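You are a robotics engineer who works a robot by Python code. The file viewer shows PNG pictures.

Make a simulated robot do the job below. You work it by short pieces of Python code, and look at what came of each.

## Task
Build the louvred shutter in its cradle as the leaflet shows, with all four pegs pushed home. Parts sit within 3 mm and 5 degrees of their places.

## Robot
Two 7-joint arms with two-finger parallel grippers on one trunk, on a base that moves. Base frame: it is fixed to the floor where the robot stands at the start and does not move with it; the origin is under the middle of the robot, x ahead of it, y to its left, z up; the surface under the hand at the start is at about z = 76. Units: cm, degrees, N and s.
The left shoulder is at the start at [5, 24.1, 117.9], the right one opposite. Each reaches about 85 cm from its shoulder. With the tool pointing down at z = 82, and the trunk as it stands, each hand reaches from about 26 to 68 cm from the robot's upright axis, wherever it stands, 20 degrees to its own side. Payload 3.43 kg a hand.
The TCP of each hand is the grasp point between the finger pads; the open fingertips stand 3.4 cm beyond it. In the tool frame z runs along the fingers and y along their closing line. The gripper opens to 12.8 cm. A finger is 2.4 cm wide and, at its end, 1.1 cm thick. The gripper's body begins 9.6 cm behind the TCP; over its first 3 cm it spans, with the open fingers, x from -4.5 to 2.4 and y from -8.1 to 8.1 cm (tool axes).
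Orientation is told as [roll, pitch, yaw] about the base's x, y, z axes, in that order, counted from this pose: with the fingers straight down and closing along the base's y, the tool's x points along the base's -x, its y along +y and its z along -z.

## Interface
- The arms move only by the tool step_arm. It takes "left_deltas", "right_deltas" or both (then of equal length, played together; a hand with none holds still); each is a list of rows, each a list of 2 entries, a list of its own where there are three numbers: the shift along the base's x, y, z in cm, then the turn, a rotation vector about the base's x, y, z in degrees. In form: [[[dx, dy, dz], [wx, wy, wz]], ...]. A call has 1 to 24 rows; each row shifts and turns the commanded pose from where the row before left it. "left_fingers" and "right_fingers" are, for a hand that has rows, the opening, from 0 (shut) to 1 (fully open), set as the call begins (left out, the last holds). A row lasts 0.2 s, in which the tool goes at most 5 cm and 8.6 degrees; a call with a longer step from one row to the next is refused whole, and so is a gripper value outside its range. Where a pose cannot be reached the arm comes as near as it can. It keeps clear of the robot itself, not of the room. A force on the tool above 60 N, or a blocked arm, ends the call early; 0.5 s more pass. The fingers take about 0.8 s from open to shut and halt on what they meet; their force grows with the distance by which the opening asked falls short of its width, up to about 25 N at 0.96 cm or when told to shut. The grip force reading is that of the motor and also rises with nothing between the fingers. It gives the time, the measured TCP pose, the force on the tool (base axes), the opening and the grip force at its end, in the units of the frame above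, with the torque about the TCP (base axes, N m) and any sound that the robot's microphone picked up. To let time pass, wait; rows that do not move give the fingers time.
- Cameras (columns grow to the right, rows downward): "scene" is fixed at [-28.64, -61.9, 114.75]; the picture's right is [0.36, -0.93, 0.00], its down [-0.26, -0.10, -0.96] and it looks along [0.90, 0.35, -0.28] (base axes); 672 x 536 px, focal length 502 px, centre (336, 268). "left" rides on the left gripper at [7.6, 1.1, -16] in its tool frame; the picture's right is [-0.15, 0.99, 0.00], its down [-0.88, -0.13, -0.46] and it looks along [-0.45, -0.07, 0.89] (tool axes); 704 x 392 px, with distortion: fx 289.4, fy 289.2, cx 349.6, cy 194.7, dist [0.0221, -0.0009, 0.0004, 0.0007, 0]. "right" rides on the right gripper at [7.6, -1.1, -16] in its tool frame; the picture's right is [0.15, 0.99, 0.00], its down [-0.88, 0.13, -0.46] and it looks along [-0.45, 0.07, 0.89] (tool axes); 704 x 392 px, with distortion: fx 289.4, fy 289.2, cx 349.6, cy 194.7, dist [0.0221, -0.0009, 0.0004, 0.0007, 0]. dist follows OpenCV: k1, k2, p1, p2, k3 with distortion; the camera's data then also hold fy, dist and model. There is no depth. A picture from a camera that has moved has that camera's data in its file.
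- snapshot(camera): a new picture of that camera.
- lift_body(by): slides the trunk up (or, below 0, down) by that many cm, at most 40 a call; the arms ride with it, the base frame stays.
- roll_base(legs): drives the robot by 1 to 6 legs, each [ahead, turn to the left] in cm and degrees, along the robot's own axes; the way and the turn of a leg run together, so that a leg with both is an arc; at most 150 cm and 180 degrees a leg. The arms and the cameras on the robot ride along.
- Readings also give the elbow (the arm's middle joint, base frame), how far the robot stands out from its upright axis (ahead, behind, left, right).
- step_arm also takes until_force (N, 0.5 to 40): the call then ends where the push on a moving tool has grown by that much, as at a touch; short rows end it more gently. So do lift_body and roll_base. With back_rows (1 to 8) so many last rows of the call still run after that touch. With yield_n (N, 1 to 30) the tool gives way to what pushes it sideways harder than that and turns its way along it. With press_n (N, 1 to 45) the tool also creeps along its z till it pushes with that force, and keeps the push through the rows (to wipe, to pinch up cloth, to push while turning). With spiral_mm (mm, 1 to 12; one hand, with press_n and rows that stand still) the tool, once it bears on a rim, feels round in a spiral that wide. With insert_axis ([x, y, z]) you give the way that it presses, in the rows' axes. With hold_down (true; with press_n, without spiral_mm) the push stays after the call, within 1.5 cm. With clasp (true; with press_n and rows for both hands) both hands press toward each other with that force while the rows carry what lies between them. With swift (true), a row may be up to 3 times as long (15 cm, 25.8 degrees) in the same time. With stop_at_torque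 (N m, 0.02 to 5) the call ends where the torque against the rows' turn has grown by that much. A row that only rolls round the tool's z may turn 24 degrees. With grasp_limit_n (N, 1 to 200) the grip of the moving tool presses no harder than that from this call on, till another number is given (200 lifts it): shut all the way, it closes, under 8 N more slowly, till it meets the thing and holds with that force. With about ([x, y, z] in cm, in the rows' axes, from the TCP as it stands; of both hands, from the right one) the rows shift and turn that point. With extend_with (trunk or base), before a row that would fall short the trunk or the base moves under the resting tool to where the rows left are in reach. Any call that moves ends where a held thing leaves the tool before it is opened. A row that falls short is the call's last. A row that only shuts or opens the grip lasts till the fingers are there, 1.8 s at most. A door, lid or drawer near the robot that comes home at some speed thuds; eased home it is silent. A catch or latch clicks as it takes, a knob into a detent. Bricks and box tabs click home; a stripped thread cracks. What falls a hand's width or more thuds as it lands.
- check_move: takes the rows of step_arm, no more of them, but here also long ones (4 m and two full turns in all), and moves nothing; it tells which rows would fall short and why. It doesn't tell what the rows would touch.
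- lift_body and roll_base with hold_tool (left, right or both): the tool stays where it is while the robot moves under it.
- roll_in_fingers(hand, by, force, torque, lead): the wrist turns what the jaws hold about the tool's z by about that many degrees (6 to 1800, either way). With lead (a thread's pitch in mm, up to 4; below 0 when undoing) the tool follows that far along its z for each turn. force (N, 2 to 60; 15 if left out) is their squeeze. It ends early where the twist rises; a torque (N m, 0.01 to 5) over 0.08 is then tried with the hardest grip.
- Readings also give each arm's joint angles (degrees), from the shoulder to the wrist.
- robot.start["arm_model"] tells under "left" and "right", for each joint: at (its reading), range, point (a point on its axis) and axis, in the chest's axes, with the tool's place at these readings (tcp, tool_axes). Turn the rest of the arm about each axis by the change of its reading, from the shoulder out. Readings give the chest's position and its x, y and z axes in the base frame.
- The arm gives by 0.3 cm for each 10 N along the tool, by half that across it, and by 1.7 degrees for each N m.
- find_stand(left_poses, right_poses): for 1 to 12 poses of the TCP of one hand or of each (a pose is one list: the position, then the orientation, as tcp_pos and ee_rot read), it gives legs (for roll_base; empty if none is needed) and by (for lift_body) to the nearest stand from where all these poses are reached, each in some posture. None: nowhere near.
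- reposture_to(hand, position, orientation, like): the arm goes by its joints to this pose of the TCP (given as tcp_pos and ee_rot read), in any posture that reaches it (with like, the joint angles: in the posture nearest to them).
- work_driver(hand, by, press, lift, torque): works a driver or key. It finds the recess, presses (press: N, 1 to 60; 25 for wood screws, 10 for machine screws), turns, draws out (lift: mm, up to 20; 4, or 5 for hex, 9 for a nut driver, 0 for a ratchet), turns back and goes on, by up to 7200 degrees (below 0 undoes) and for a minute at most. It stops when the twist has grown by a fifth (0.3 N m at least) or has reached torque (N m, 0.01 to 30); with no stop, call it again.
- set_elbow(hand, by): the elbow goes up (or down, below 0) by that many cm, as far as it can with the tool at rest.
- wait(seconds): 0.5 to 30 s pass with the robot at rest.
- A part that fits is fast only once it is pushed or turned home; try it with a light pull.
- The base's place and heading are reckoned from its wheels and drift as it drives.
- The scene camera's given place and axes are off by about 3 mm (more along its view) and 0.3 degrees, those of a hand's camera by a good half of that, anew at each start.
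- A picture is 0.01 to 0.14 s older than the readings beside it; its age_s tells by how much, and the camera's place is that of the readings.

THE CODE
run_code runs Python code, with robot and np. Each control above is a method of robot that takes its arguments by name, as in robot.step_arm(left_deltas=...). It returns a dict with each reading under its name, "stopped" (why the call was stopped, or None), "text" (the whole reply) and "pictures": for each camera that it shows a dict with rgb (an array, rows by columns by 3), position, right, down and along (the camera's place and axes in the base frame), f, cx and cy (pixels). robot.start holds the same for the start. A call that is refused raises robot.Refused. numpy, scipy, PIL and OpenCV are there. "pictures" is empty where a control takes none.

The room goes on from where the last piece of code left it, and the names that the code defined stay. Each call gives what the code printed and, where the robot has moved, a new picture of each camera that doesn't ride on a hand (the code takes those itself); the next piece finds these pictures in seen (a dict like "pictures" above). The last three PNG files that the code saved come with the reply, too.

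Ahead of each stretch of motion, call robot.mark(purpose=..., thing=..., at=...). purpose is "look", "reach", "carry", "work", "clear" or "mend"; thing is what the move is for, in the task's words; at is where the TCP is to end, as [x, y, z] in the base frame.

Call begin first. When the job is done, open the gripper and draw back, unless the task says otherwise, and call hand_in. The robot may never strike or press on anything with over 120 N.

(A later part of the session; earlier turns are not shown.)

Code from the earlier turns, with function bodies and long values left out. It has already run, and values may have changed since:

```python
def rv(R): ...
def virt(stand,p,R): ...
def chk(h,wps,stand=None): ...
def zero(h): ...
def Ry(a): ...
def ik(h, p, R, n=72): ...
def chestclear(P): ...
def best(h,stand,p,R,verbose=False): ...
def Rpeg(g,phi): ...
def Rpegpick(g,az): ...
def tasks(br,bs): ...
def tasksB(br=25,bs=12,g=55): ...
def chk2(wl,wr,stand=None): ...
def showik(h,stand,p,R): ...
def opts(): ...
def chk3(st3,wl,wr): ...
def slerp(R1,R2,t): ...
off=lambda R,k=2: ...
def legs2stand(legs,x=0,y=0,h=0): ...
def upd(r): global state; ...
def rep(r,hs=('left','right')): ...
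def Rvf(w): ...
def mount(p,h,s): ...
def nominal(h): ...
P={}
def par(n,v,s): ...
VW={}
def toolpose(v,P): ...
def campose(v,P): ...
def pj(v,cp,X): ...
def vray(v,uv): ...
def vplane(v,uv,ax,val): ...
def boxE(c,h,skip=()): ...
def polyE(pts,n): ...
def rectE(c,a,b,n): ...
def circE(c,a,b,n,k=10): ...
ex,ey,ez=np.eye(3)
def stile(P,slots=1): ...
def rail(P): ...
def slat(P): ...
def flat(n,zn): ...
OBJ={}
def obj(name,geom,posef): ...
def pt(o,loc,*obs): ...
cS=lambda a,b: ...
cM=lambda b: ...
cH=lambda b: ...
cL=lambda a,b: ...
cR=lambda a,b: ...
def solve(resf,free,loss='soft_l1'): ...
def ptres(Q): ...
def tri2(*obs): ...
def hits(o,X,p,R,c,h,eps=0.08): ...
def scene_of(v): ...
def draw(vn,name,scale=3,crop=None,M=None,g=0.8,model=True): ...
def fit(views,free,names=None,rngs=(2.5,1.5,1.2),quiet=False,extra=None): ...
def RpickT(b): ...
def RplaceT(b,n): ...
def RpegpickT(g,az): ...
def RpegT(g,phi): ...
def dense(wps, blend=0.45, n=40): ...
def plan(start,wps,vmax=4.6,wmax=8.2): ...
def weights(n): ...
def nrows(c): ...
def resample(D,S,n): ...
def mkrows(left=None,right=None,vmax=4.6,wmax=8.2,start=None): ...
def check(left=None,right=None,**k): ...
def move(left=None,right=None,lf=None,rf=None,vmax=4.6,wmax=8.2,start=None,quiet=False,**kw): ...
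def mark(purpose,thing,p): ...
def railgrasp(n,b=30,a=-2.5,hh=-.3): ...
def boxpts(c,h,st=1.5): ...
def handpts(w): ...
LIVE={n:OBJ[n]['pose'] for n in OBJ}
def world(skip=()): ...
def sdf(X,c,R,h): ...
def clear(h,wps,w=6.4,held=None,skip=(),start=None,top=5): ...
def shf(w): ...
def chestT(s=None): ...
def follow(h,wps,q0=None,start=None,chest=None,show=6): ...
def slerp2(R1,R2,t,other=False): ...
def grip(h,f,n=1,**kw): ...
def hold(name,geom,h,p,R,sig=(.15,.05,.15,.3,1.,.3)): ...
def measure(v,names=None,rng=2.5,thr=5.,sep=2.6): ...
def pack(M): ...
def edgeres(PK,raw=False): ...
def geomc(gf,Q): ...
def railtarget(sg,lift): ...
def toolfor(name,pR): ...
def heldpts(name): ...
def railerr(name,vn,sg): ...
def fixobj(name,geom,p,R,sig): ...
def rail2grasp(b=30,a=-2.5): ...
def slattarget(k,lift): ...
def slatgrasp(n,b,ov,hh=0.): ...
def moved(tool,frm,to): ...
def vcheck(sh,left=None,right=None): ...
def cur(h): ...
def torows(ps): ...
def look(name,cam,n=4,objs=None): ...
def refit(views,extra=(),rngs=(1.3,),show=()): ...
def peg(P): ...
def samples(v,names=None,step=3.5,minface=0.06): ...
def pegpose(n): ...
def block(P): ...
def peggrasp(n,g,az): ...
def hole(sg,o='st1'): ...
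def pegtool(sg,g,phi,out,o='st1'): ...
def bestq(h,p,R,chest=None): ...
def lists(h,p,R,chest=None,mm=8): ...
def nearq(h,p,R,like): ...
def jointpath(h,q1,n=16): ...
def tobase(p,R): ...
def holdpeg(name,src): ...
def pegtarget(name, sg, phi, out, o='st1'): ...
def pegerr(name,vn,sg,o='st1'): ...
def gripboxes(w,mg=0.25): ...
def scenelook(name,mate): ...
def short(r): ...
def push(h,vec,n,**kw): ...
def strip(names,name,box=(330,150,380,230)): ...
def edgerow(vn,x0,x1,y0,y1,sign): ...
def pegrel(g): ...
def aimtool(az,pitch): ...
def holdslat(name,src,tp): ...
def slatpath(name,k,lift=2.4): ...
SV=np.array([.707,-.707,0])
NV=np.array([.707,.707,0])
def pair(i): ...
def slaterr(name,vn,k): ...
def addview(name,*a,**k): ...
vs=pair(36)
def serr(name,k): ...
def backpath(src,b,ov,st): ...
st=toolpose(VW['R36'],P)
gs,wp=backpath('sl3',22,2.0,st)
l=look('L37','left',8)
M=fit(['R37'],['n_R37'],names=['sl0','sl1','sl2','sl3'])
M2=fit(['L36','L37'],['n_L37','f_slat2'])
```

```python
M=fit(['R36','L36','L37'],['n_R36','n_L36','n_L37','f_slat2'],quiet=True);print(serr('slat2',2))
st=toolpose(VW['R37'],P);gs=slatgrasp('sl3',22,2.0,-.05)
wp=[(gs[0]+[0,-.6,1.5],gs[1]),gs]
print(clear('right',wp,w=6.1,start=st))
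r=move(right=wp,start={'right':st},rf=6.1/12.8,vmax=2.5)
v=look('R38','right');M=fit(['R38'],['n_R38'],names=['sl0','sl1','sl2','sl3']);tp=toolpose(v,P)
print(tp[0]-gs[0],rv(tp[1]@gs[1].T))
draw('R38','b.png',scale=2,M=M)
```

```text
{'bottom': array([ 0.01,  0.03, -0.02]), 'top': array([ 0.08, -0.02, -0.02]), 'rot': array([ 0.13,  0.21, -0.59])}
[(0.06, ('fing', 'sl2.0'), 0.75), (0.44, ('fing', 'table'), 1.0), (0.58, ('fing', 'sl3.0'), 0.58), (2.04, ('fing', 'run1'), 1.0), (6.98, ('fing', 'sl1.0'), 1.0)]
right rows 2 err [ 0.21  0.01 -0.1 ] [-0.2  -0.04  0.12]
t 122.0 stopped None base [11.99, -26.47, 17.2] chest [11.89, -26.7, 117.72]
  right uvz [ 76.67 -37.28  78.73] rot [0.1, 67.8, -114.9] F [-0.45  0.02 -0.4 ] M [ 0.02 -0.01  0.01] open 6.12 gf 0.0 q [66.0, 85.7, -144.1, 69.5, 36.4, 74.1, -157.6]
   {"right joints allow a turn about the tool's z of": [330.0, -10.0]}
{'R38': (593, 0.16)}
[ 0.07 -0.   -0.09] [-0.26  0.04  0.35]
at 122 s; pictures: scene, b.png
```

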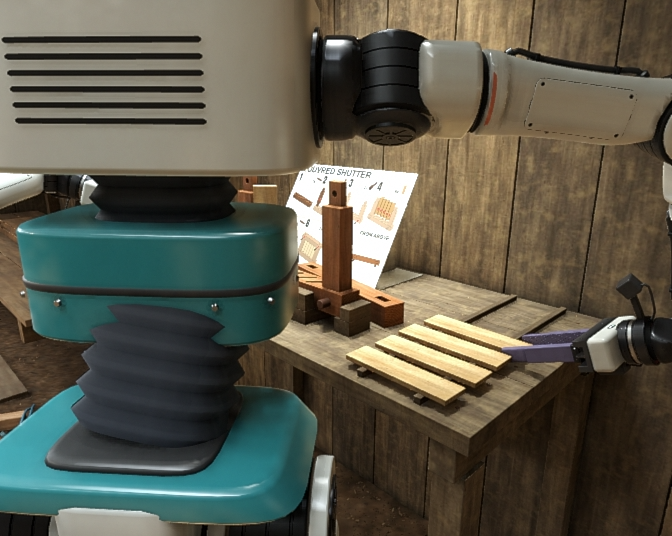

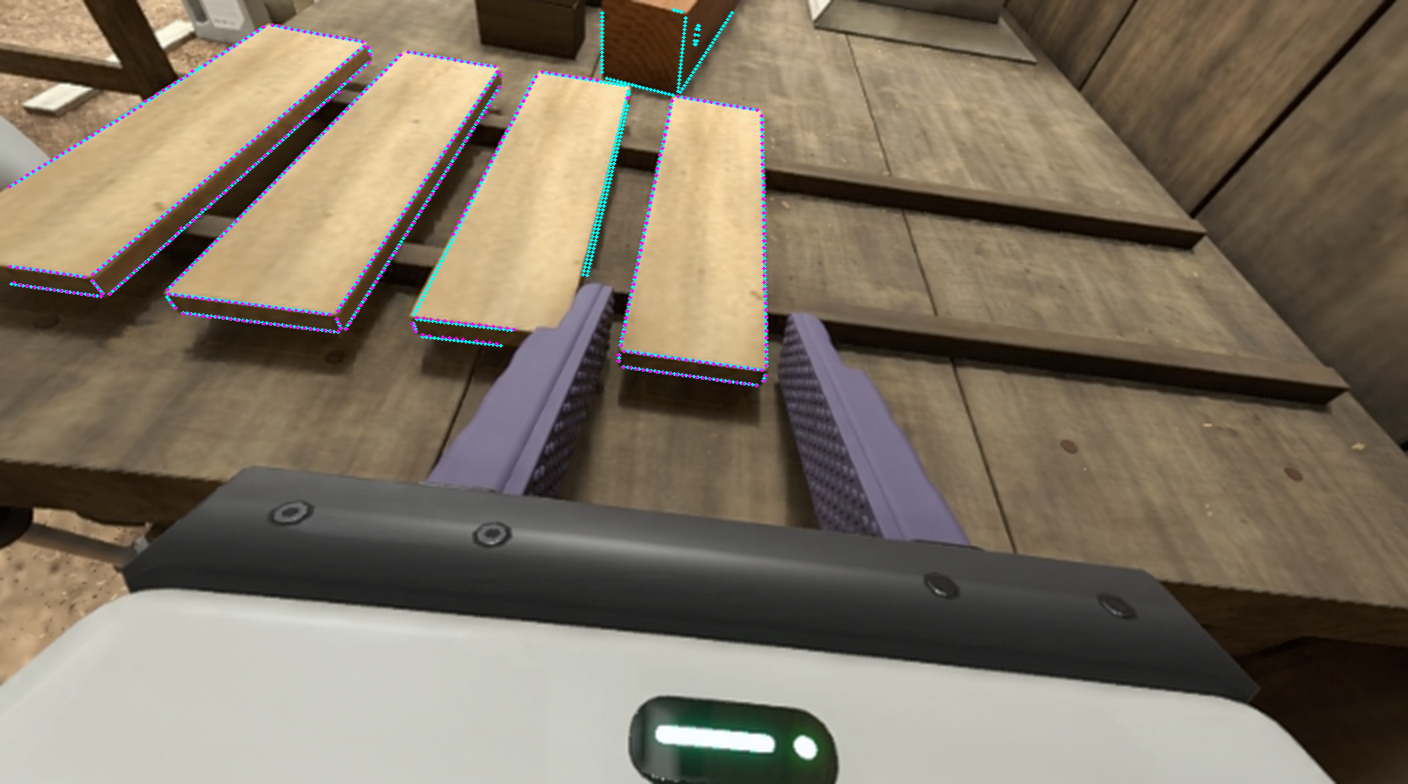

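```python
M=fit(['R38'],['n_R38','sl2'],names=['sl0','sl1','sl2','sl3']);tp=toolpose(VW['R38'],P)
grip('right',0)
holdslat('hs1','sl3',tp)
v=look('R39','right');M=fit(['R39'],['n_R39','h_hs1'],names=['sl0','sl1','sl2','hs1'])
draw('R39','b.png',scale=2,M=M)
def slatpath2(name,k,lift=2.05):
    hov=toolfor(name,slattarget(k,lift));p0,R0_=cur('right');s=np.array([.707,-.707,0])
    return [(p0+[0,0,8],R0_),(np.array([80,-19,99.]),slerp(R0_,hov[1],.5)),(np.array([74,max(hov[0][1]-9,-1),107.]),hov[1]),(hov[0]+3*s+[0,0,1.8],hov[1]),(hov[0]+[0,0,.7],hov[1],.5),hov]
wp=slatpath2('hs1',1)
print(clear('right',wp,w=4.9,held=heldpts('hs1'),skip=('hs1',),top=8))
print(check(right=wp))
```

```text
{'R38': (608, 0.11)}
  sl2 [69.576, -26.093, 1.116] +- [0.01 0.01 0.05]
t 123.1 stopped None base [11.99, -26.47, 17.2] chest [11.9, -26.7, 117.72]
  right uvz [ 76.69 -37.27  78.74] rot [0.1, 67.8, -114.9] F [ 0.12  0.71 -0.5 ] M [ 0.03 -0.02  0.03] open 4.9 gf 25.2 q [66.0, 85.7, -144.1, 69.5, 36.4, 74.1, -157.6]
   {"right joints allow a turn about the tool's z of": [330.0, -10.0]}
{'R39': (587, 0.1)}
  h_hs1 [-0.006, 0.013, 0.043, 0.245, 0.044, -0.129] +- [0.02 0.02 0.05 0.13 0.08 0.21]
[(-0.01, ('held', 'run1'), 0.0), (0.01, ('held', 'run2'), 0.0), (0.34, ('fing', 'table'), 0.0), (0.39, ('held', 'st1.0'), 1.0), (0.96, ('fing', 'sl2.0'), 0.0), (1.18, ('held', 'table'), 0.0), (1.43, ('fing', 'slat2.0'), 1.0), (1.92, ('held', 'cr1'), 1.0)]
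(24, 'every row is in reach')
at 123 s; pictures: scene, b.png
```

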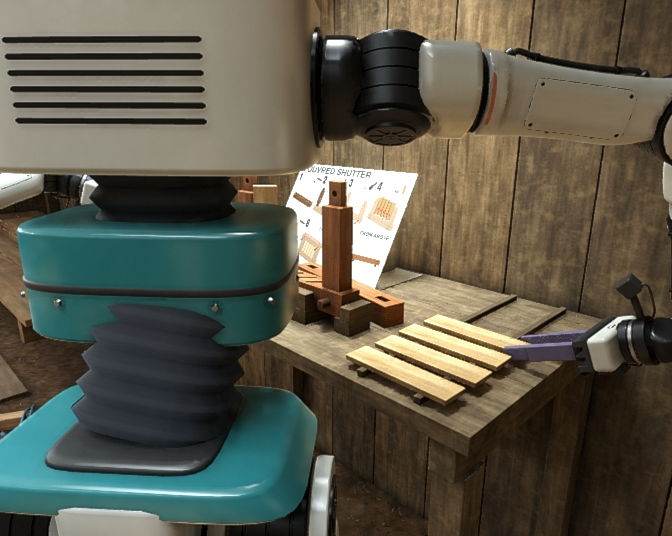

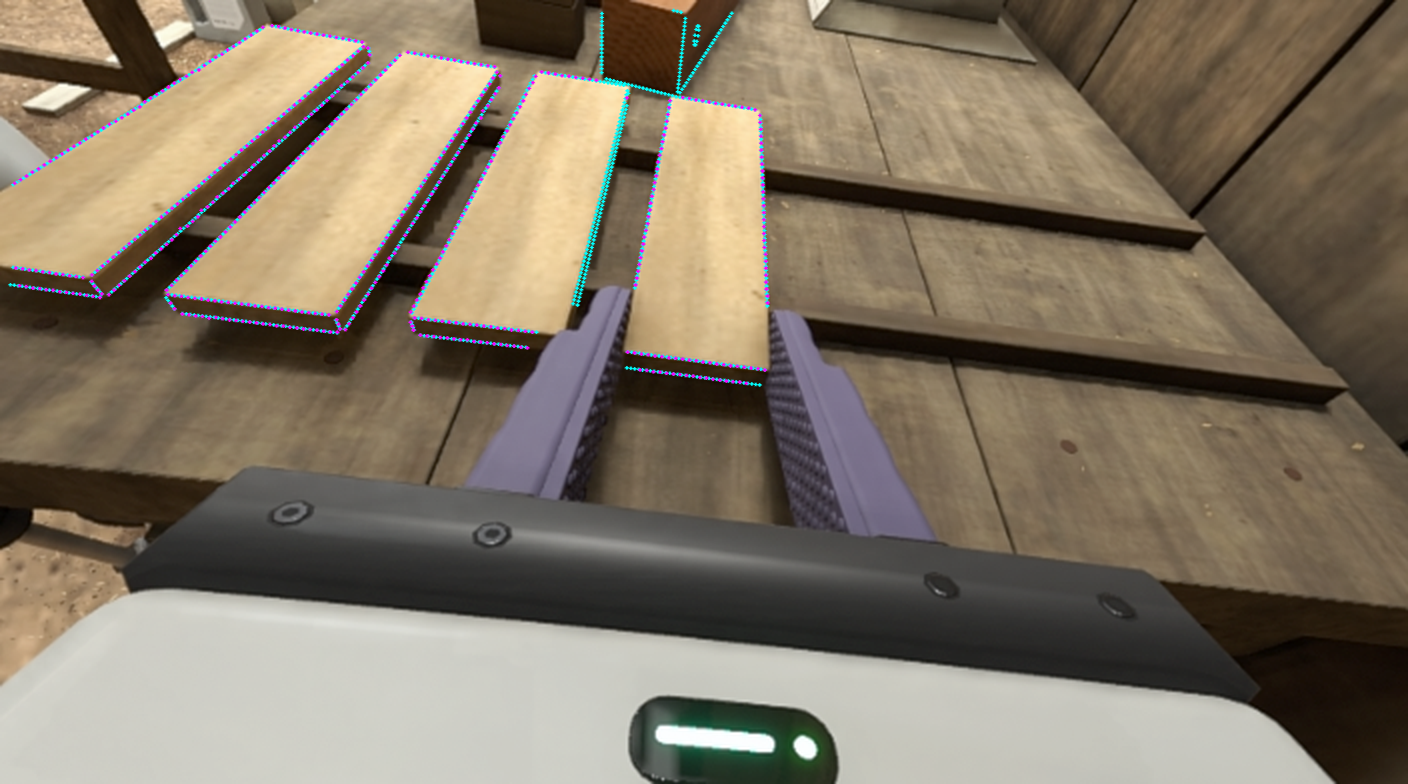

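```python
mark('carry','slat',toolfor('hs1',slattarget(1,0))[0])
wp=slatpath2('hs1',1,2.2)
r=move(right=wp)
vs=pair(40)
M=fit(vs,['n_R40','n_L40','h_hs1'])
print(slaterr('hs1','R40',1))
draw('L40','a.png',scale=5,crop=(300,10,460,230),M=M);draw('R40','b.png',scale=5,crop=(270,0,450,200),M=M)
```

```text
right rows 24 err [-0.25  0.3  -0.04] [ 0.13  0.13 -0.35]
t 128.3 stopped None base [12.0, -26.47, 17.2] chest [11.96, -26.65, 117.48]
  right uvz [ 63.44  14.45 104.6 ] rot [0.5, -22.3, 20.4] F [ 0.69  0.42 -0.2 ] M [ 0.01 -0.    0.  ] open 4.9 gf 24.8 q [96.5, 17.1, -82.2, 91.2, -104.4, 91.6, -110.1]
   {"right joints allow a turn about the tool's z of": [290.0, -60.0]}
{'R40': (600, 0.1), 'L40': (764, 0.16)}
  h_hs1 [0.071, 0.021, -0.103, 0.278, -0.172, -0.024] +- [0.01 0.02 0.02 0.12 0.06 0.17]
{'bottom': array([-0.55,  0.02,  2.28]), 'top': array([-0.44, -0.05,  2.28]), 'rot': array([ 0.18,  0.3 , -0.24])}
at 128 s; pictures: scene, a.png, b.png
```

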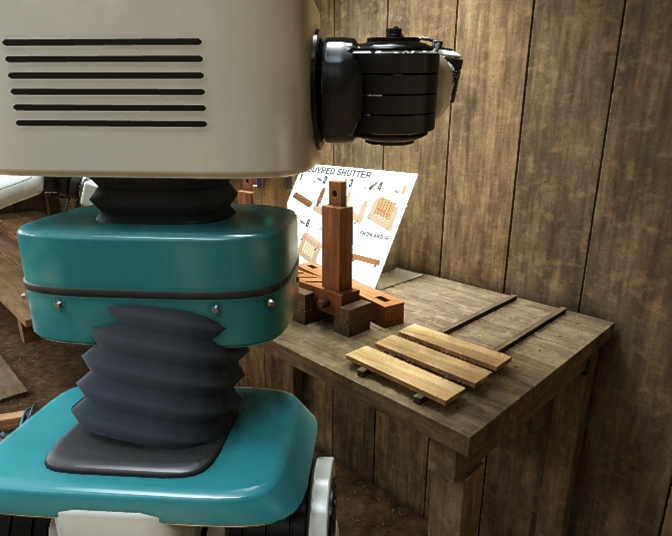

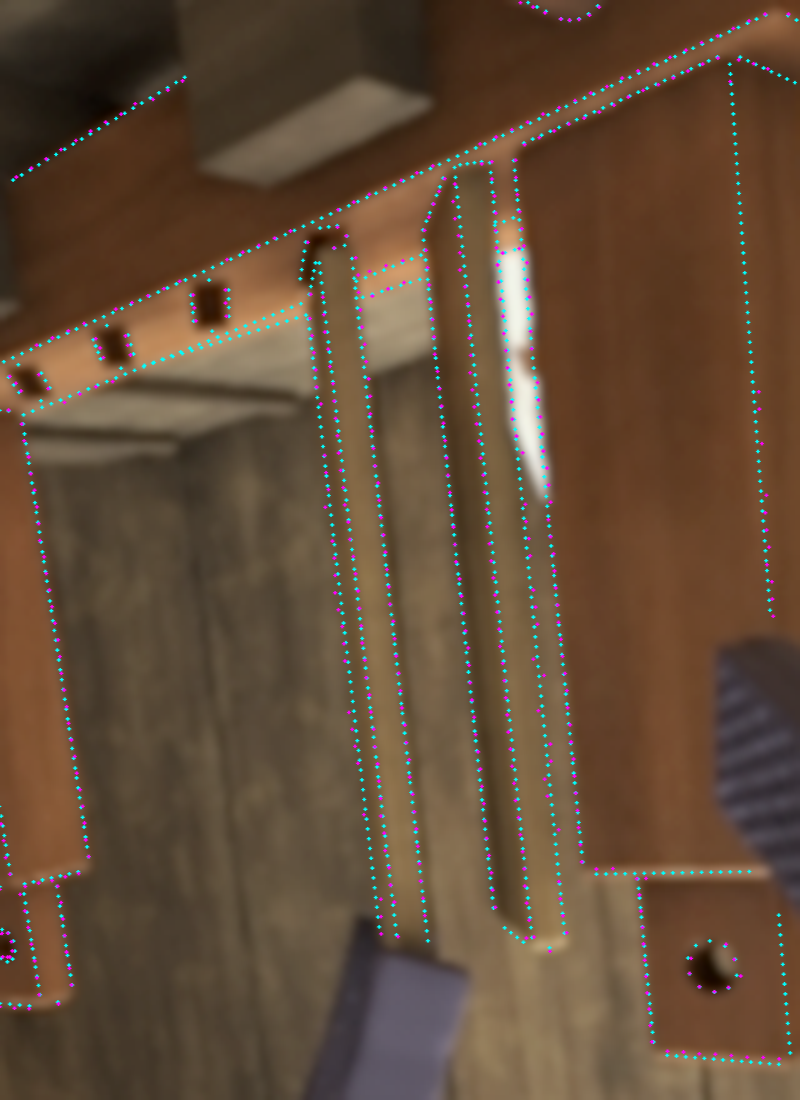

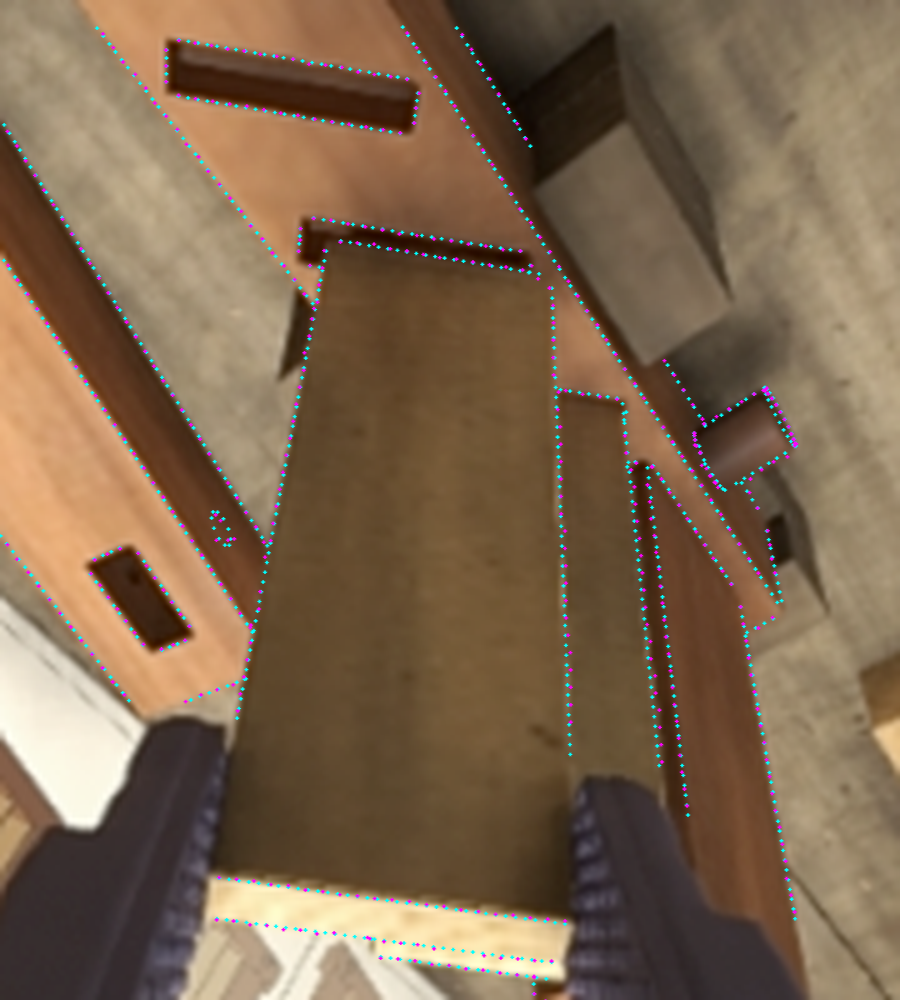

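```python
def fine(name,k,vn,lift,i):
    tg=toolfor(name,slattarget(k,lift))
    move(right=[tg],start={'right':toolpose(VW[vn],P)})
    vs=pair(i);M=fit([vn,'L'+vn[1:]]+vs,['n_'+vn,'n_L'+vn[1:],'n_'+vs[0],'n_'+vs[1],'h_'+name]);print(slaterr(name,vs[0],k));return M
M=fine('hs1',1,'R40',1.9,41)
draw('R41','b.png',scale=5,crop=(270,0,450,200),M=M)
```

```text
right rows 1 err [ 0.02 -0.12  0.06] [ 0.09 -0.21 -0.38]
t 128.8 stopped None base [11.99, -26.46, 17.2] chest [11.96, -26.66, 117.48]
  right uvz [ 63.81  14.12 104.3 ] rot [0.2, -22.3, 20.6] F [ 0.99  0.23 -1.6 ] M [0.02 0.02 0.  ] open 4.9 gf 25.8 q [96.3, 17.7, -82.5, 91.8, -104.7, 91.6, -110.4]
   {"right joints allow a turn about the tool's z of": [290.0, -60.0]}
{'R40': (600, 0.11), 'L40': (763, 0.16), 'R41': (588, 0.12), 'L41': (758, 0.16)}
  h_hs1 [0.068, 0.028, -0.09, 0.356, -0.161, 0.023] +- [0.01 0.01 0.02 0.1  0.04 0.13]
{'bottom': array([0.15, 0.04, 1.96]), 'top': array([ 0.11, -0.02,  1.96]), 'rot': array([ 0.17, -0.12, -0.34])}
at 129 s; pictures: scene, b.png
```

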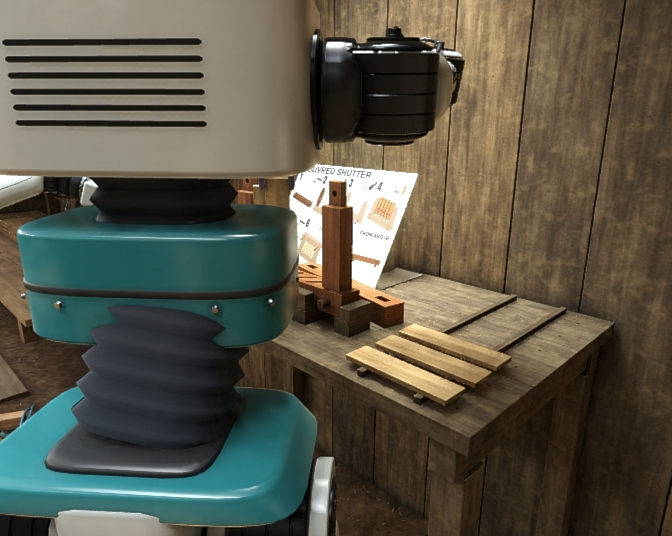

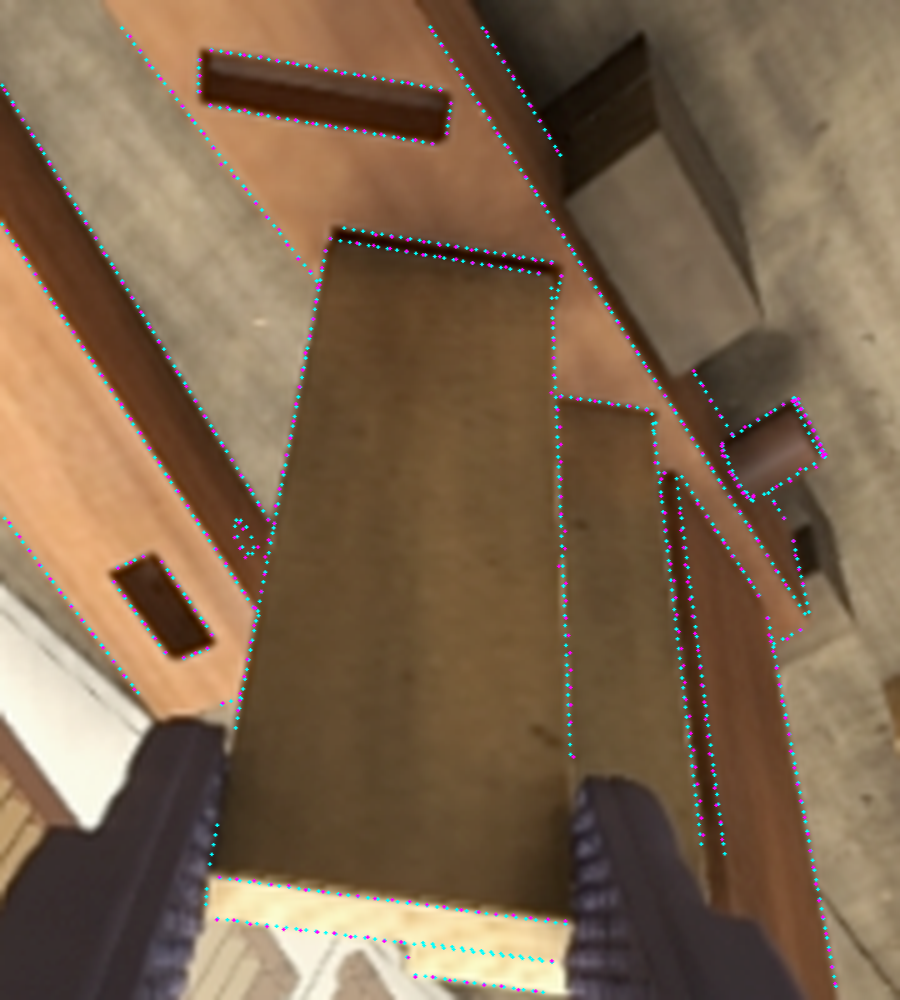

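```python
def insert(name,k,vn,i,l0=1.85,ds=0.):
    st=toolpose(VW[vn],P);a=toolfor(name,slattarget(k,l0));b=toolfor(name,slattarget(k,-0.3))
    r=move(right=[(a[0]+ds*SV,a[1],0),(b[0]+ds*SV,b[1])],start={'right':st},vmax=0.3,until_force=3)
    vs=pair(i);M=fit(vs,['n_'+vs[0],'n_'+vs[1]]);print(slaterr(name,vs[0],k));return M
M=insert('hs1',1,'R41',42)
draw('R42','b.png',scale=5,crop=(270,0,450,200),M=M)
```

```text
right rows 10 err [-0.14 -0.05  2.1 ] [-0.3  -0.03  0.01]
t 130.2 stopped stopped in row 4 (right hand): the force on the tool changed by as much as was asked; the commanded pose now lies on the row's line, as far along as the tool got base [11.99, -26.47, 17.2] chest [11.94, -26.65, 117.47]
  right uvz [ 63.65  14.18 104.15] rot [0.1, -21.9, 21.1] F [-0.33 -0.48  1.3 ] M [-0.01  0.02  0.03] open 4.9 gf 25.0 q [96.2, 17.6, -82.5, 91.4, -104.3, 91.5, -111.1]
   {"right joints allow a turn about the tool's z of": [290.0, -60.0], 'stopped in row 4 (right hand)': "the force on the tool changed by as much as was asked; the commanded pose now lies on the row's line, as far along as the tool got"}
{'R42': (564, 0.12), 'L42': (741, 0.17)}
{'bottom': array([ 0.03, -0.2 ,  1.77]), 'top': array([-0.02, -0.08,  1.77]), 'rot': array([-0.36, -0.17,  0.2 ])}
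at 130 s; pictures: scene, b.png
```

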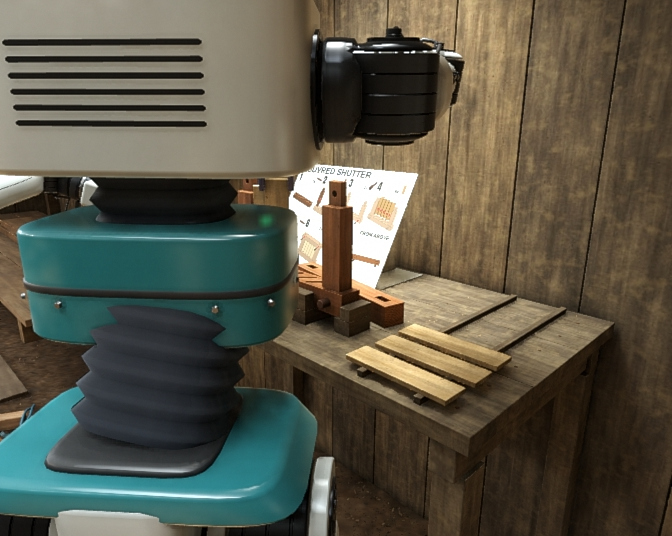

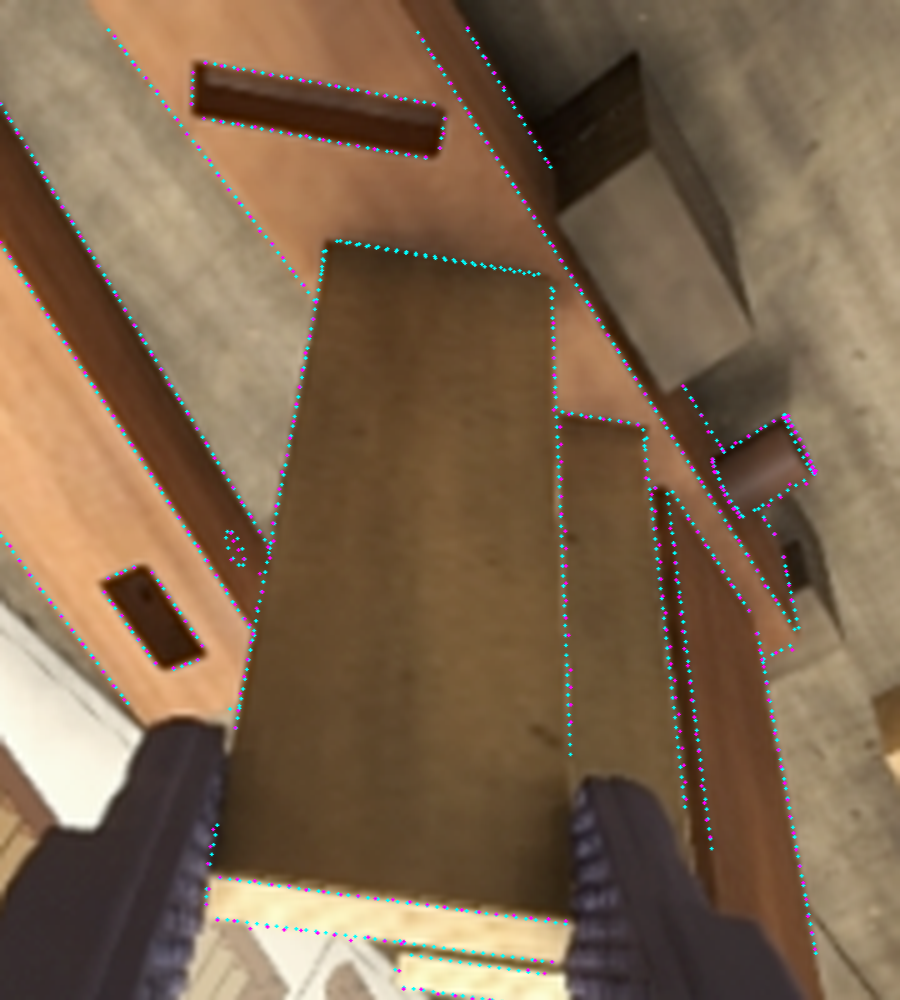

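```python
M=fit(['R42','L42'],['n_R42','n_L42','h_hs1']);e=slaterr('hs1','R42',1);print(e)
def insert2(name,k,vn,i,dz=0.05,g=1.):
    st=toolpose(VW[vn],P);e=slaterr(name,vn,k)['bottom'];d=-g*(e[0]*SV+e[1]*NV)
    r=move(right=[(st[0]+d+[0,0,dz],st[1],0),(st[0]+d-[0,0,e[2]+.3],st[1])],start={'right':st},vmax=0.3,until_force=3)
    vs=pair(i);M=fit(vs,['n_'+vs[0],'n_'+vs[1],'h_'+name]);print(slaterr(name,vs[0],k));return M
M=insert2('hs1',1,'R42',43,0.08,0.9)
draw('R43','b.png',scale=5,crop=(270,0,450,200),M=M)
```

```text
{'R42': (574, 0.12), 'L42': (741, 0.17)}
  h_hs1 [0.039, 0.024, -0.021, 0.317, 0.037, -0.041] +- [0.01 0.01 0.03 0.11 0.06 0.17]
{'bottom': array([ 0.04, -0.21,  1.72]), 'top': array([-0.02, -0.03,  1.72]), 'rot': array([-0.54, -0.16,  0.27])}
right rows 10 err [ 0.02 -0.09  0.26] [ 0.12 -0.09 -0.15]
t 132.7 stopped stopped in row 10 (right hand): the force on the tool changed by as much as was asked; the commanded pose now lies on the row's line, as far along as the tool got base [12.0, -26.47, 17.2] chest [11.94, -26.65, 117.47]
  right uvz [ 63.86  14.25 102.36] rot [0.2, -21.9, 21.1] F [-0.47 -0.65 -0.4 ] M [-0.    0.08 -0.01] open 4.9 gf 25.8 q [94.5, 17.9, -83.7, 91.8, -105.8, 89.9, -110.7]
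   {"right joints allow a turn about the tool's z of": [290.0, -60.0], 'stopped in row 10 (right hand)': "the force on the tool changed by as much as was asked; the commanded pose now lies on the row's line, as far along as the tool got"}
{'R43': (606, 0.11), 'L43': (737, 0.16)}
  h_hs1 [0.061, 0.035, -0.08, 0.395, -0.171, 0.021] +- [0.01 0.01 0.03 0.11 0.12 0.18]
{'bottom': array([ 0.07, -0.01, -0.01]), 'top': array([ 0.  ,  0.11, -0.01]), 'rot': array([-0.37, -0.2 ,  0.16])}
at 133 s; pictures: scene, b.png
```

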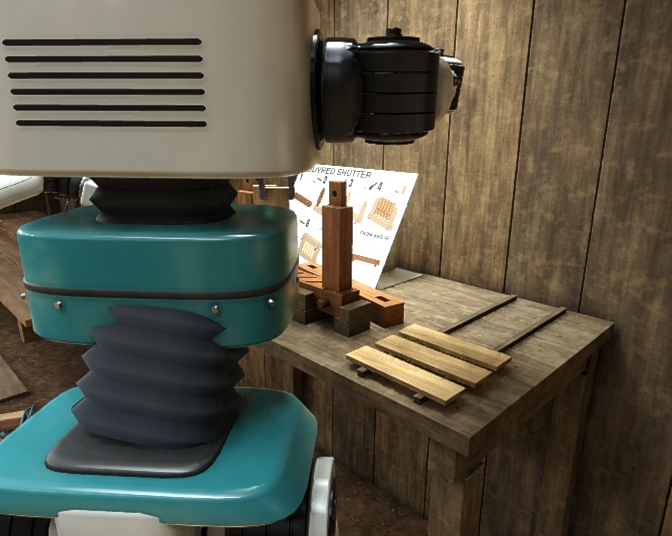

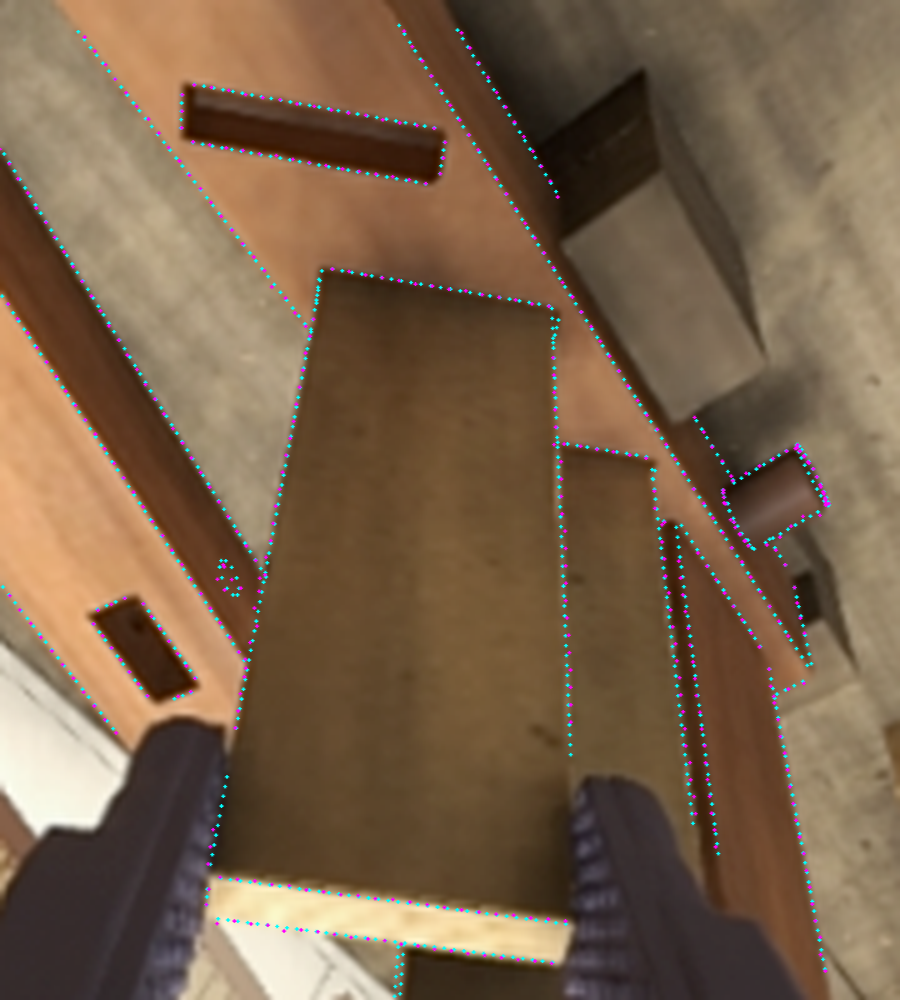

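```python
def release(name,k,vn,i,w=5.8):
    st=toolpose(VW[vn],P);print(clear('right',[(st[0]+[0,0,4],st[1])],w=w,skip=(name,),start=st,top=3))
    mark('clear','slat',st[0]+[0,0,4]);grip('right',w/12.8)
    fixobj('slat%d'%k,slat,*slattarget(k,0),(.2,.2,.03,1.5,1.5,1.));del LIVE[name]
    vs=pair(i);M=fit(vs,['n_'+vs[0],'n_'+vs[1],'f_slat%d'%k]);print(serr('slat%d'%k,k));return M
M=release('hs1',1,'R43',44)
draw('L44','a.png',scale=5,crop=(300,10,460,230),M=M);draw('R44','b.png',scale=5,crop=(270,0,450,230),M=M)
st=toolpose(VW['R44'],P)
for src in ['sl0','sl1','sl2']:
    gs,wp=backpath(src,22,2.0,st);print(src,gs[0],P[src])
    print(clear('right',wp+[(gs[0]+[0,-.6,1.5],gs[1]),gs],w=5.8,start=st,top=6))
    print(check(right=wp+[gs]))
```

```text
[(1.12, ('fing', 'slat2.0'), 0.25), (3.29, ('fing', 'railL.0'), 0.0), (4.21, ('fing', 'railL.1'), 1.0)]
t 133.5 stopped None base [11.99, -26.47, 17.2] chest [11.95, -26.65, 117.48]
  right uvz [ 63.87  14.25 102.35] rot [0.2, -21.9, 21.1] F [ 0.91 -0.8   0.7 ] M [ 0.02 -0.02  0.01] open 5.82 gf 0.0 q [94.5, 17.9, -83.7, 91.8, -105.8, 89.9, -110.7]
   {"right joints allow a turn about the tool's z of": [290.0, -60.0]}
{'R44': (614, 0.11), 'L44': (730, 0.18)}
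  f_slat1 [0.016, -0.082, 0.002, 0.087, -0.16, -0.207] +- [0.01 0.01 0.02 0.1  0.09 0.23]
{'bottom': array([ 0.08, -0.02,  0.  ]), 'top': array([ 0.06, -0.08,  0.  ]), 'rot': array([ 0.17, -0.05, -0.21])}
sl0 [ 55.51 -37.1   78.83] [ 55.65 -26.24  -0.76]
[(0.32, ('fing', 'slat1.0'), 0.02), (0.43, ('fing', 'sl0.0'), 0.98), (0.44, ('fing', 'table'), 1.0), (0.66, ('fing', 'sl1.0'), 1.0), (1.12, ('fing', 'slat2.0'), 0.02), (1.85, ('fing', 'run1'), 1.0)]
(25, 'right hand would fall short: row 24 (row 24: joint 2, 3 at its end (1 is at the shoulder); short by 1.9 cm and 0.0 degrees; another posture of the arm reaches the last pose; with extend_with the robot looks for a place from which the rows are in reach)')
sl1 [ 62.68 -37.37  78.83] [ 62.64 -26.51   0.24]
[(0.32, ('fing', 'slat1.0'), 0.02), (0.44, ('fing', 'sl1.0'), 1.0), (0.44, ('fing', 'table'), 1.0), (0.6, ('fing', 'sl2.0'), 1.0), (0.66, ('fing', 'sl0.0'), 1.0), (1.12, ('fing', 'slat2.0'), 0.02)]
(25, 'every row is in reach')
sl2 [ 69.79 -36.95  78.83] [ 69.58 -26.09   1.12]
[(0.32, ('fing', 'slat1.0'), 0.02), (0.43, ('fing', 'sl2.0'), 0.98), (0.44, ('fing', 'table'), 1.0), (0.6, ('fing', 'sl1.0'), 1.0), (1.12, ('fing', 'slat2.0'), 0.02), (1.68, ('fing', 'run1'), 1.0)]
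(25, 'every row is in reach')
at 134 s; pictures: scene, a.png, b.png
```

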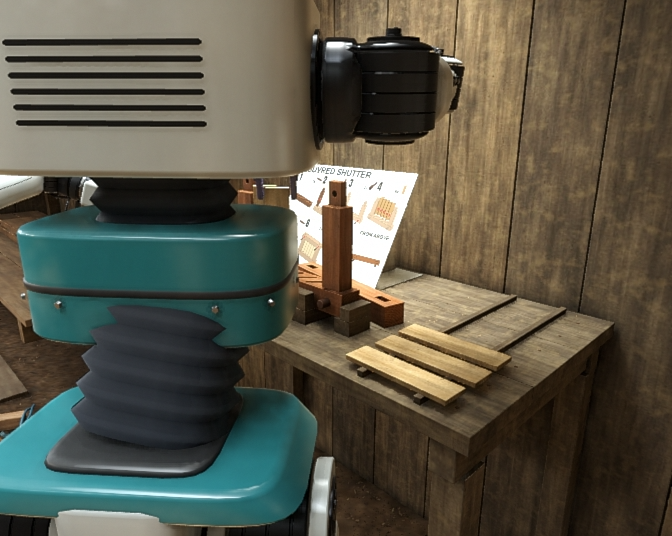

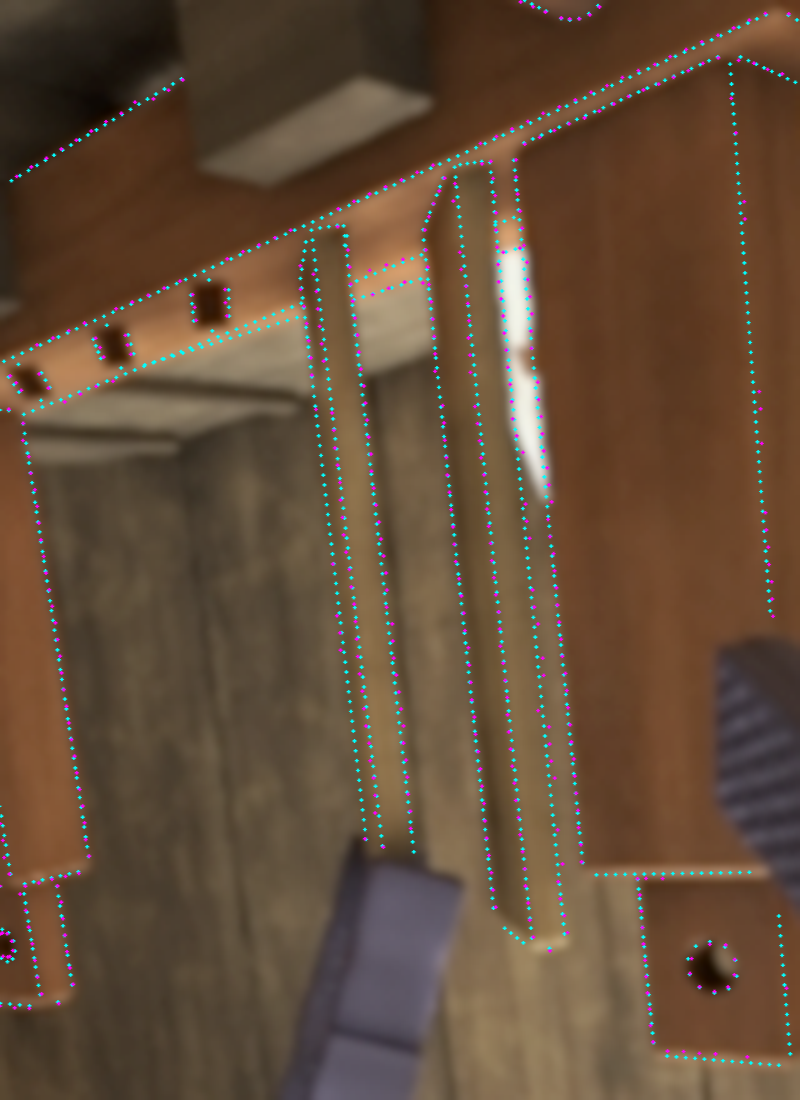

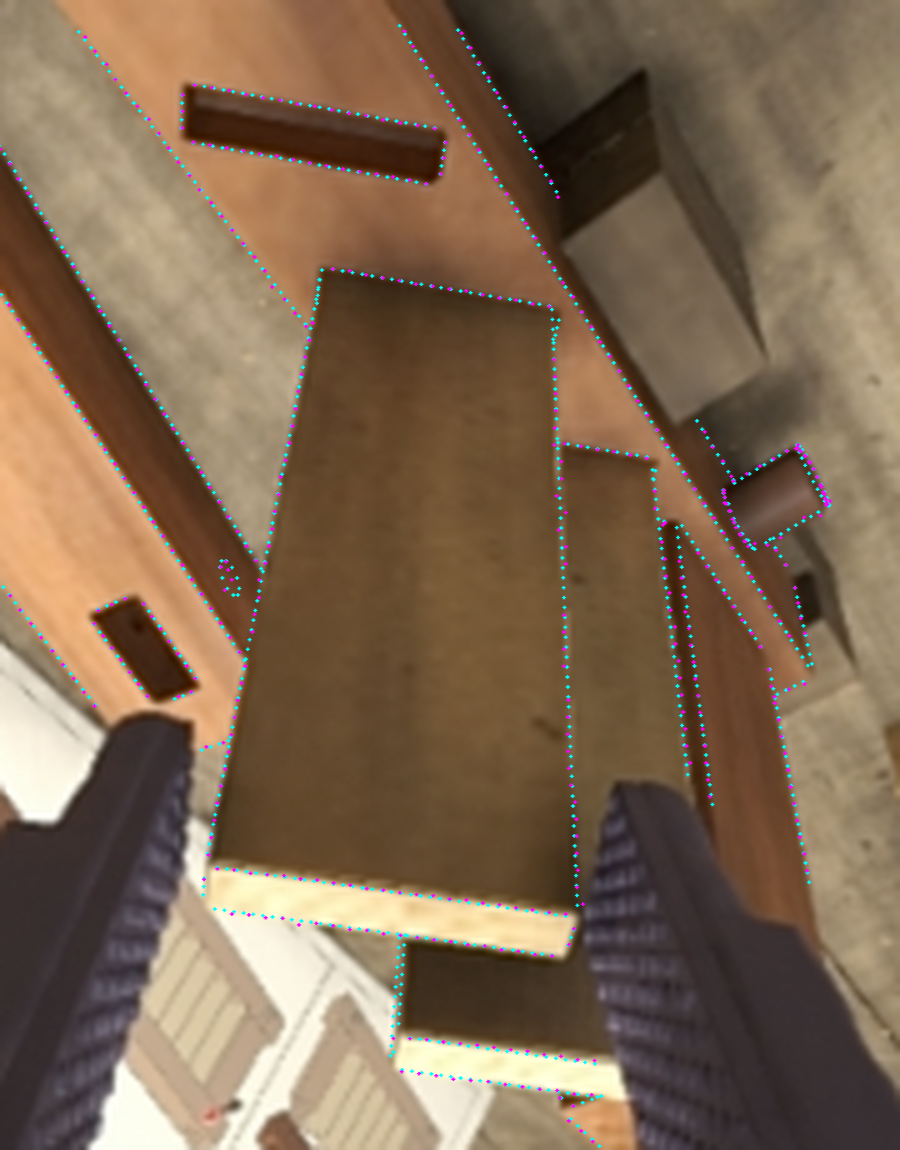

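```python
for b in (22,26,30,35):
    gs,wp=backpath('sl0',b,2.0,st)
    print(b,check(right=wp+[gs])[1][:200])
    wp2=list(wp);wp2[3]=(np.array([72,-26,96.]),wp[3][1])
    print('  ',check(right=wp2+[gs])[1][:200])
    wp2=list(wp);wp2[3]=(np.array([76,-27,94.]),slerp(st[1],gs[1],.9))
    print('  ',check(right=wp2+[gs])[1][:200])
```

```text
22 right hand would fall short: row 24 (row 24: joint 2, 3 at its end (1 is at the shoulder); short by 1.9 cm and 0.0 degrees; another posture of the arm reaches the last pose; with extend_with the robot
   right hand would fall short: row 24 (row 24: joint 2, 3 at its end (1 is at the shoulder); short by 1.9 cm and 0.0 degrees; another posture of the arm reaches the last pose; with extend_with the robot
   right hand would fall short: row 24 (row 24: joint 2, 3 at its end (1 is at the shoulder); short by 2.0 cm and 0.0 degrees; another posture of the arm reaches the last pose; with extend_with the robot
26 right hand would fall short: row 24 (row 24: joint 2, 3 at its end (1 is at the shoulder); short by 0.6 cm and 0.0 degrees; another posture of the arm reaches the last pose; with extend_with the robot
   right hand would fall short: row 24 (row 24: joint 2, 3 at its end (1 is at the shoulder); short by 0.6 cm and 0.0 degrees; another posture of the arm reaches the last pose; with extend_with the robot
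   right hand would fall short: row 24 (row 24: joint 2, 3 at its end (1 is at the shoulder); short by 0.7 cm and 0.0 degrees; another posture of the arm reaches the last pose; with extend_with the robot
30 every row is in reach
   every row is in reach
   every row is in reach
35 every row is in reach
   every row is in reach
   every row is in reach
at 134 s; pictures: scene
```

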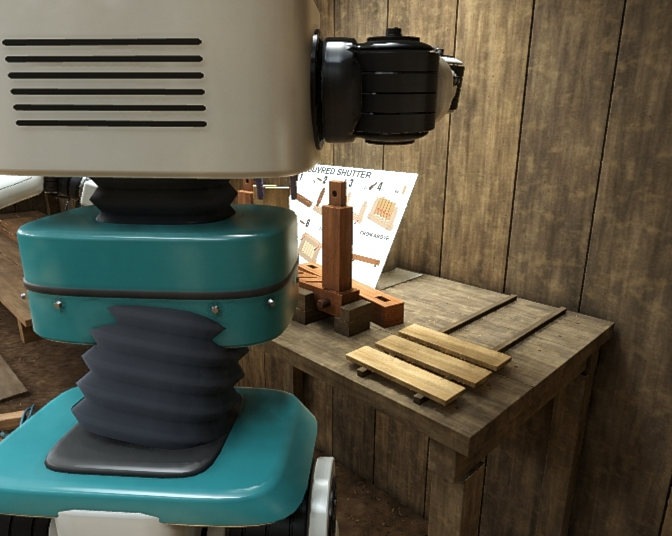

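```python
for b in (30,33,36):
    gs,wp=backpath('sl0',b,2.1,st)
    pl=moved(gs,OBJ['sl0']['pose'](P),slattarget(0,0))
    print(b,pl[0],bestq('right',*gs),bestq('right',*pl))
    print(clear('right',[(pl[0]+[0,0,4],pl[1])],w=5.8,start=pl,top=5))
    print(check(right=[(st[0]+[0,0,4],st[1]),pl]))
gs,wp=backpath('sl0',33,2.1,st)
print(clear('right',wp+[(gs[0]+[0,-.6,1.5],gs[1]),gs],w=5.8,start=st,top=8))
follow('right',wp+[gs],show=8)
```

```text
30 [ 63.38   9.63 102.1 ] (array([ -13.,   99.,  -88.,  111., -128.,  -60.,  -20.]), 33, np.float64(29.5)) (array([ 119.,   23., -113.,  111.,   81.,  -67.,   86.]), 33, np.float64(17.6))
[(1.41, ('fing', 'slat1.0'), 0.33), (4.41, ('fing', 'slat2.0'), 0.0), (5.25, ('body', 'railR.1'), 0.0), (5.39, ('fing', 'railR.1'), 0.0), (6.37, ('fing', 'railR.0'), 0.0)]
(2, 'every row is in reach')
33 [ 63.28   9.52 102.  ] (array([ -29.,  101.,  -75.,  114., -124.,  -59.,  -23.]), 30, np.float64(28.9)) (array([ 119.,   24., -113.,  113.,   76.,  -67.,   90.]), 31, np.float64(16.6))
[(1.44, ('fing', 'slat1.0'), 0.08), (4.44, ('fing', 'slat2.0'), 0.25), (4.8, ('body', 'railR.1'), 0.0), (5.03, ('fing', 'railR.1'), 0.0), (6.19, ('fing', 'railR.0'), 0.0)]
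(2, 'every row is in reach')
36 [ 63.17   9.42 101.9 ] (array([ 141.,   75.,  113.,  117., -119.,  -58.,  -26.]), 27, np.float64(28.3)) (array([ 123.,   22., -118.,  116.,   73.,  -64.,   96.]), 28, np.float64(15.6))
[(1.48, ('fing', 'slat1.0'), 0.33), (4.37, ('body', 'railR.1'), 0.0), (4.48, ('fing', 'slat2.0'), 0.33), (4.7, ('fing', 'railR.1'), 0.0), (6.01, ('fing', 'railR.0'), 0.0)]
(4, 'every row is in reach')
[(0.32, ('fing', 'slat1.0'), 0.02), (0.43, ('fing', 'sl0.0'), 0.98), (0.55, ('fing', 'table'), 1.0), (0.66, ('fing', 'sl1.0'), 1.0), (1.12, ('fing', 'slat2.0'), 0.02), (1.66, ('fing', 'run1'), 1.0), (3.3, ('fing', 'railL.0'), 0.0), (4.21, ('fing', 'railL.1'), 0.0)]
    (array([  94.,   18.,  -82.,   92., -107.,   91., -111.]), 24, array([ 69., -20., 120.]))
    (array([ 103.,   26.,  -84.,   94.,  -96.,   91., -114.]), 24, array([ 70., -24., 124.]))
    (array([  99.,   52.,  -80.,  108.,  -89.,   88., -108.]), 27, array([ 72., -38., 121.]))
    (array([ 101.,   76.,  -91.,  112.,  -76.,   75., -103.]), 40, array([ 68., -50., 119.]))
    (array([ 142.,   98., -138.,  111.,  -69.,   71., -100.]), 9, array([ 62., -57., 114.]))
    (array([ 118.,  123., -120.,  116.,  -64.,   70.,  -95.]), 24, array([ 50., -63., 109.]))
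    (array([  97.,  145., -122.,  122.,  -52.,   62., -105.]), 2, array([ 36., -64., 113.]))
    (array([  89.,  139., -147.,  114.,  -32.,   45., -131.]), 0, array([ 39., -65., 116.]))
at 134 s; pictures: scene
```

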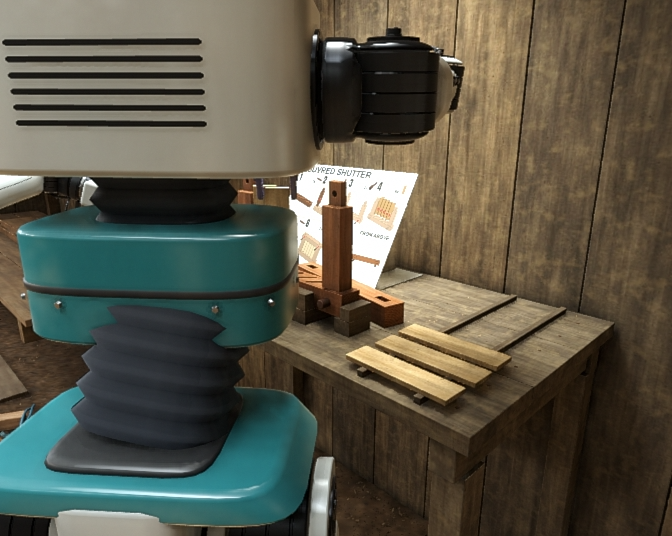

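```python
gs,wp=backpath('sl0',33,2.1,st)
print(check(right=wp))
mark('reach','slat',gs[0])
r=move(right=wp,start={'right':st})
v=look('R45','right');l=look('L45','left',8);l['mate']='R45'
M=fit(['R45'],['n_R45'],names=['sl0','sl1','sl2'])
print(P['n_R45'])
M2=fit(['R44','L44','L45'],['n_L45','f_slat1'])
print(serr('slat1',1))
draw('R45','b.png',scale=2,M=M);draw('L45','a.png',scale=5,crop=(300,10,460,230),M=M2)
st=toolpose(VW['R45'],P);wp=[(gs[0]+[0,-.6,1.5],gs[1]),gs];print(check(right=wp,start={'right':st}))
```

```text
(24, 'every row is in reach')
right rows 24 err [0.02 0.18 0.14] [ 0.2  -0.06 -0.15]
t 138.9 stopped None base [12.0, -26.47, 17.2] chest [11.93, -26.55, 117.63]
  right uvz [ 55.5  -38.51  83.05] rot [0.1, 57.2, -115.2] F [-1.18 -0.54 -0.6 ] M [-0.02 -0.01  0.  ] open 5.82 gf 0.1 q [75.0, 135.6, -140.0, 116.5, -17.0, 45.9, -141.4]
   {"right joints allow a turn about the tool's z of": [360.0, -50.0]}
{'R45': (366, 0.13)}
[-0.   -0.1  -0.01 -0.08  0.05  0.05]
{'R44': (614, 0.11), 'L44': (742, 0.18), 'L45': (768, 0.17)}
  f_slat1 [0.02, -0.077, -0.006, 0.076, -0.141, -0.318] +- [0.01 0.01 0.02 0.08 0.08 0.19]
{'bottom': array([ 0.08, -0.01, -0.01]), 'top': array([ 0.06, -0.07, -0.01]), 'rot': array([ 0.15, -0.05, -0.32])}
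(1, 'every row is in reach')
at 139 s; pictures: scene, b.png, a.png
```

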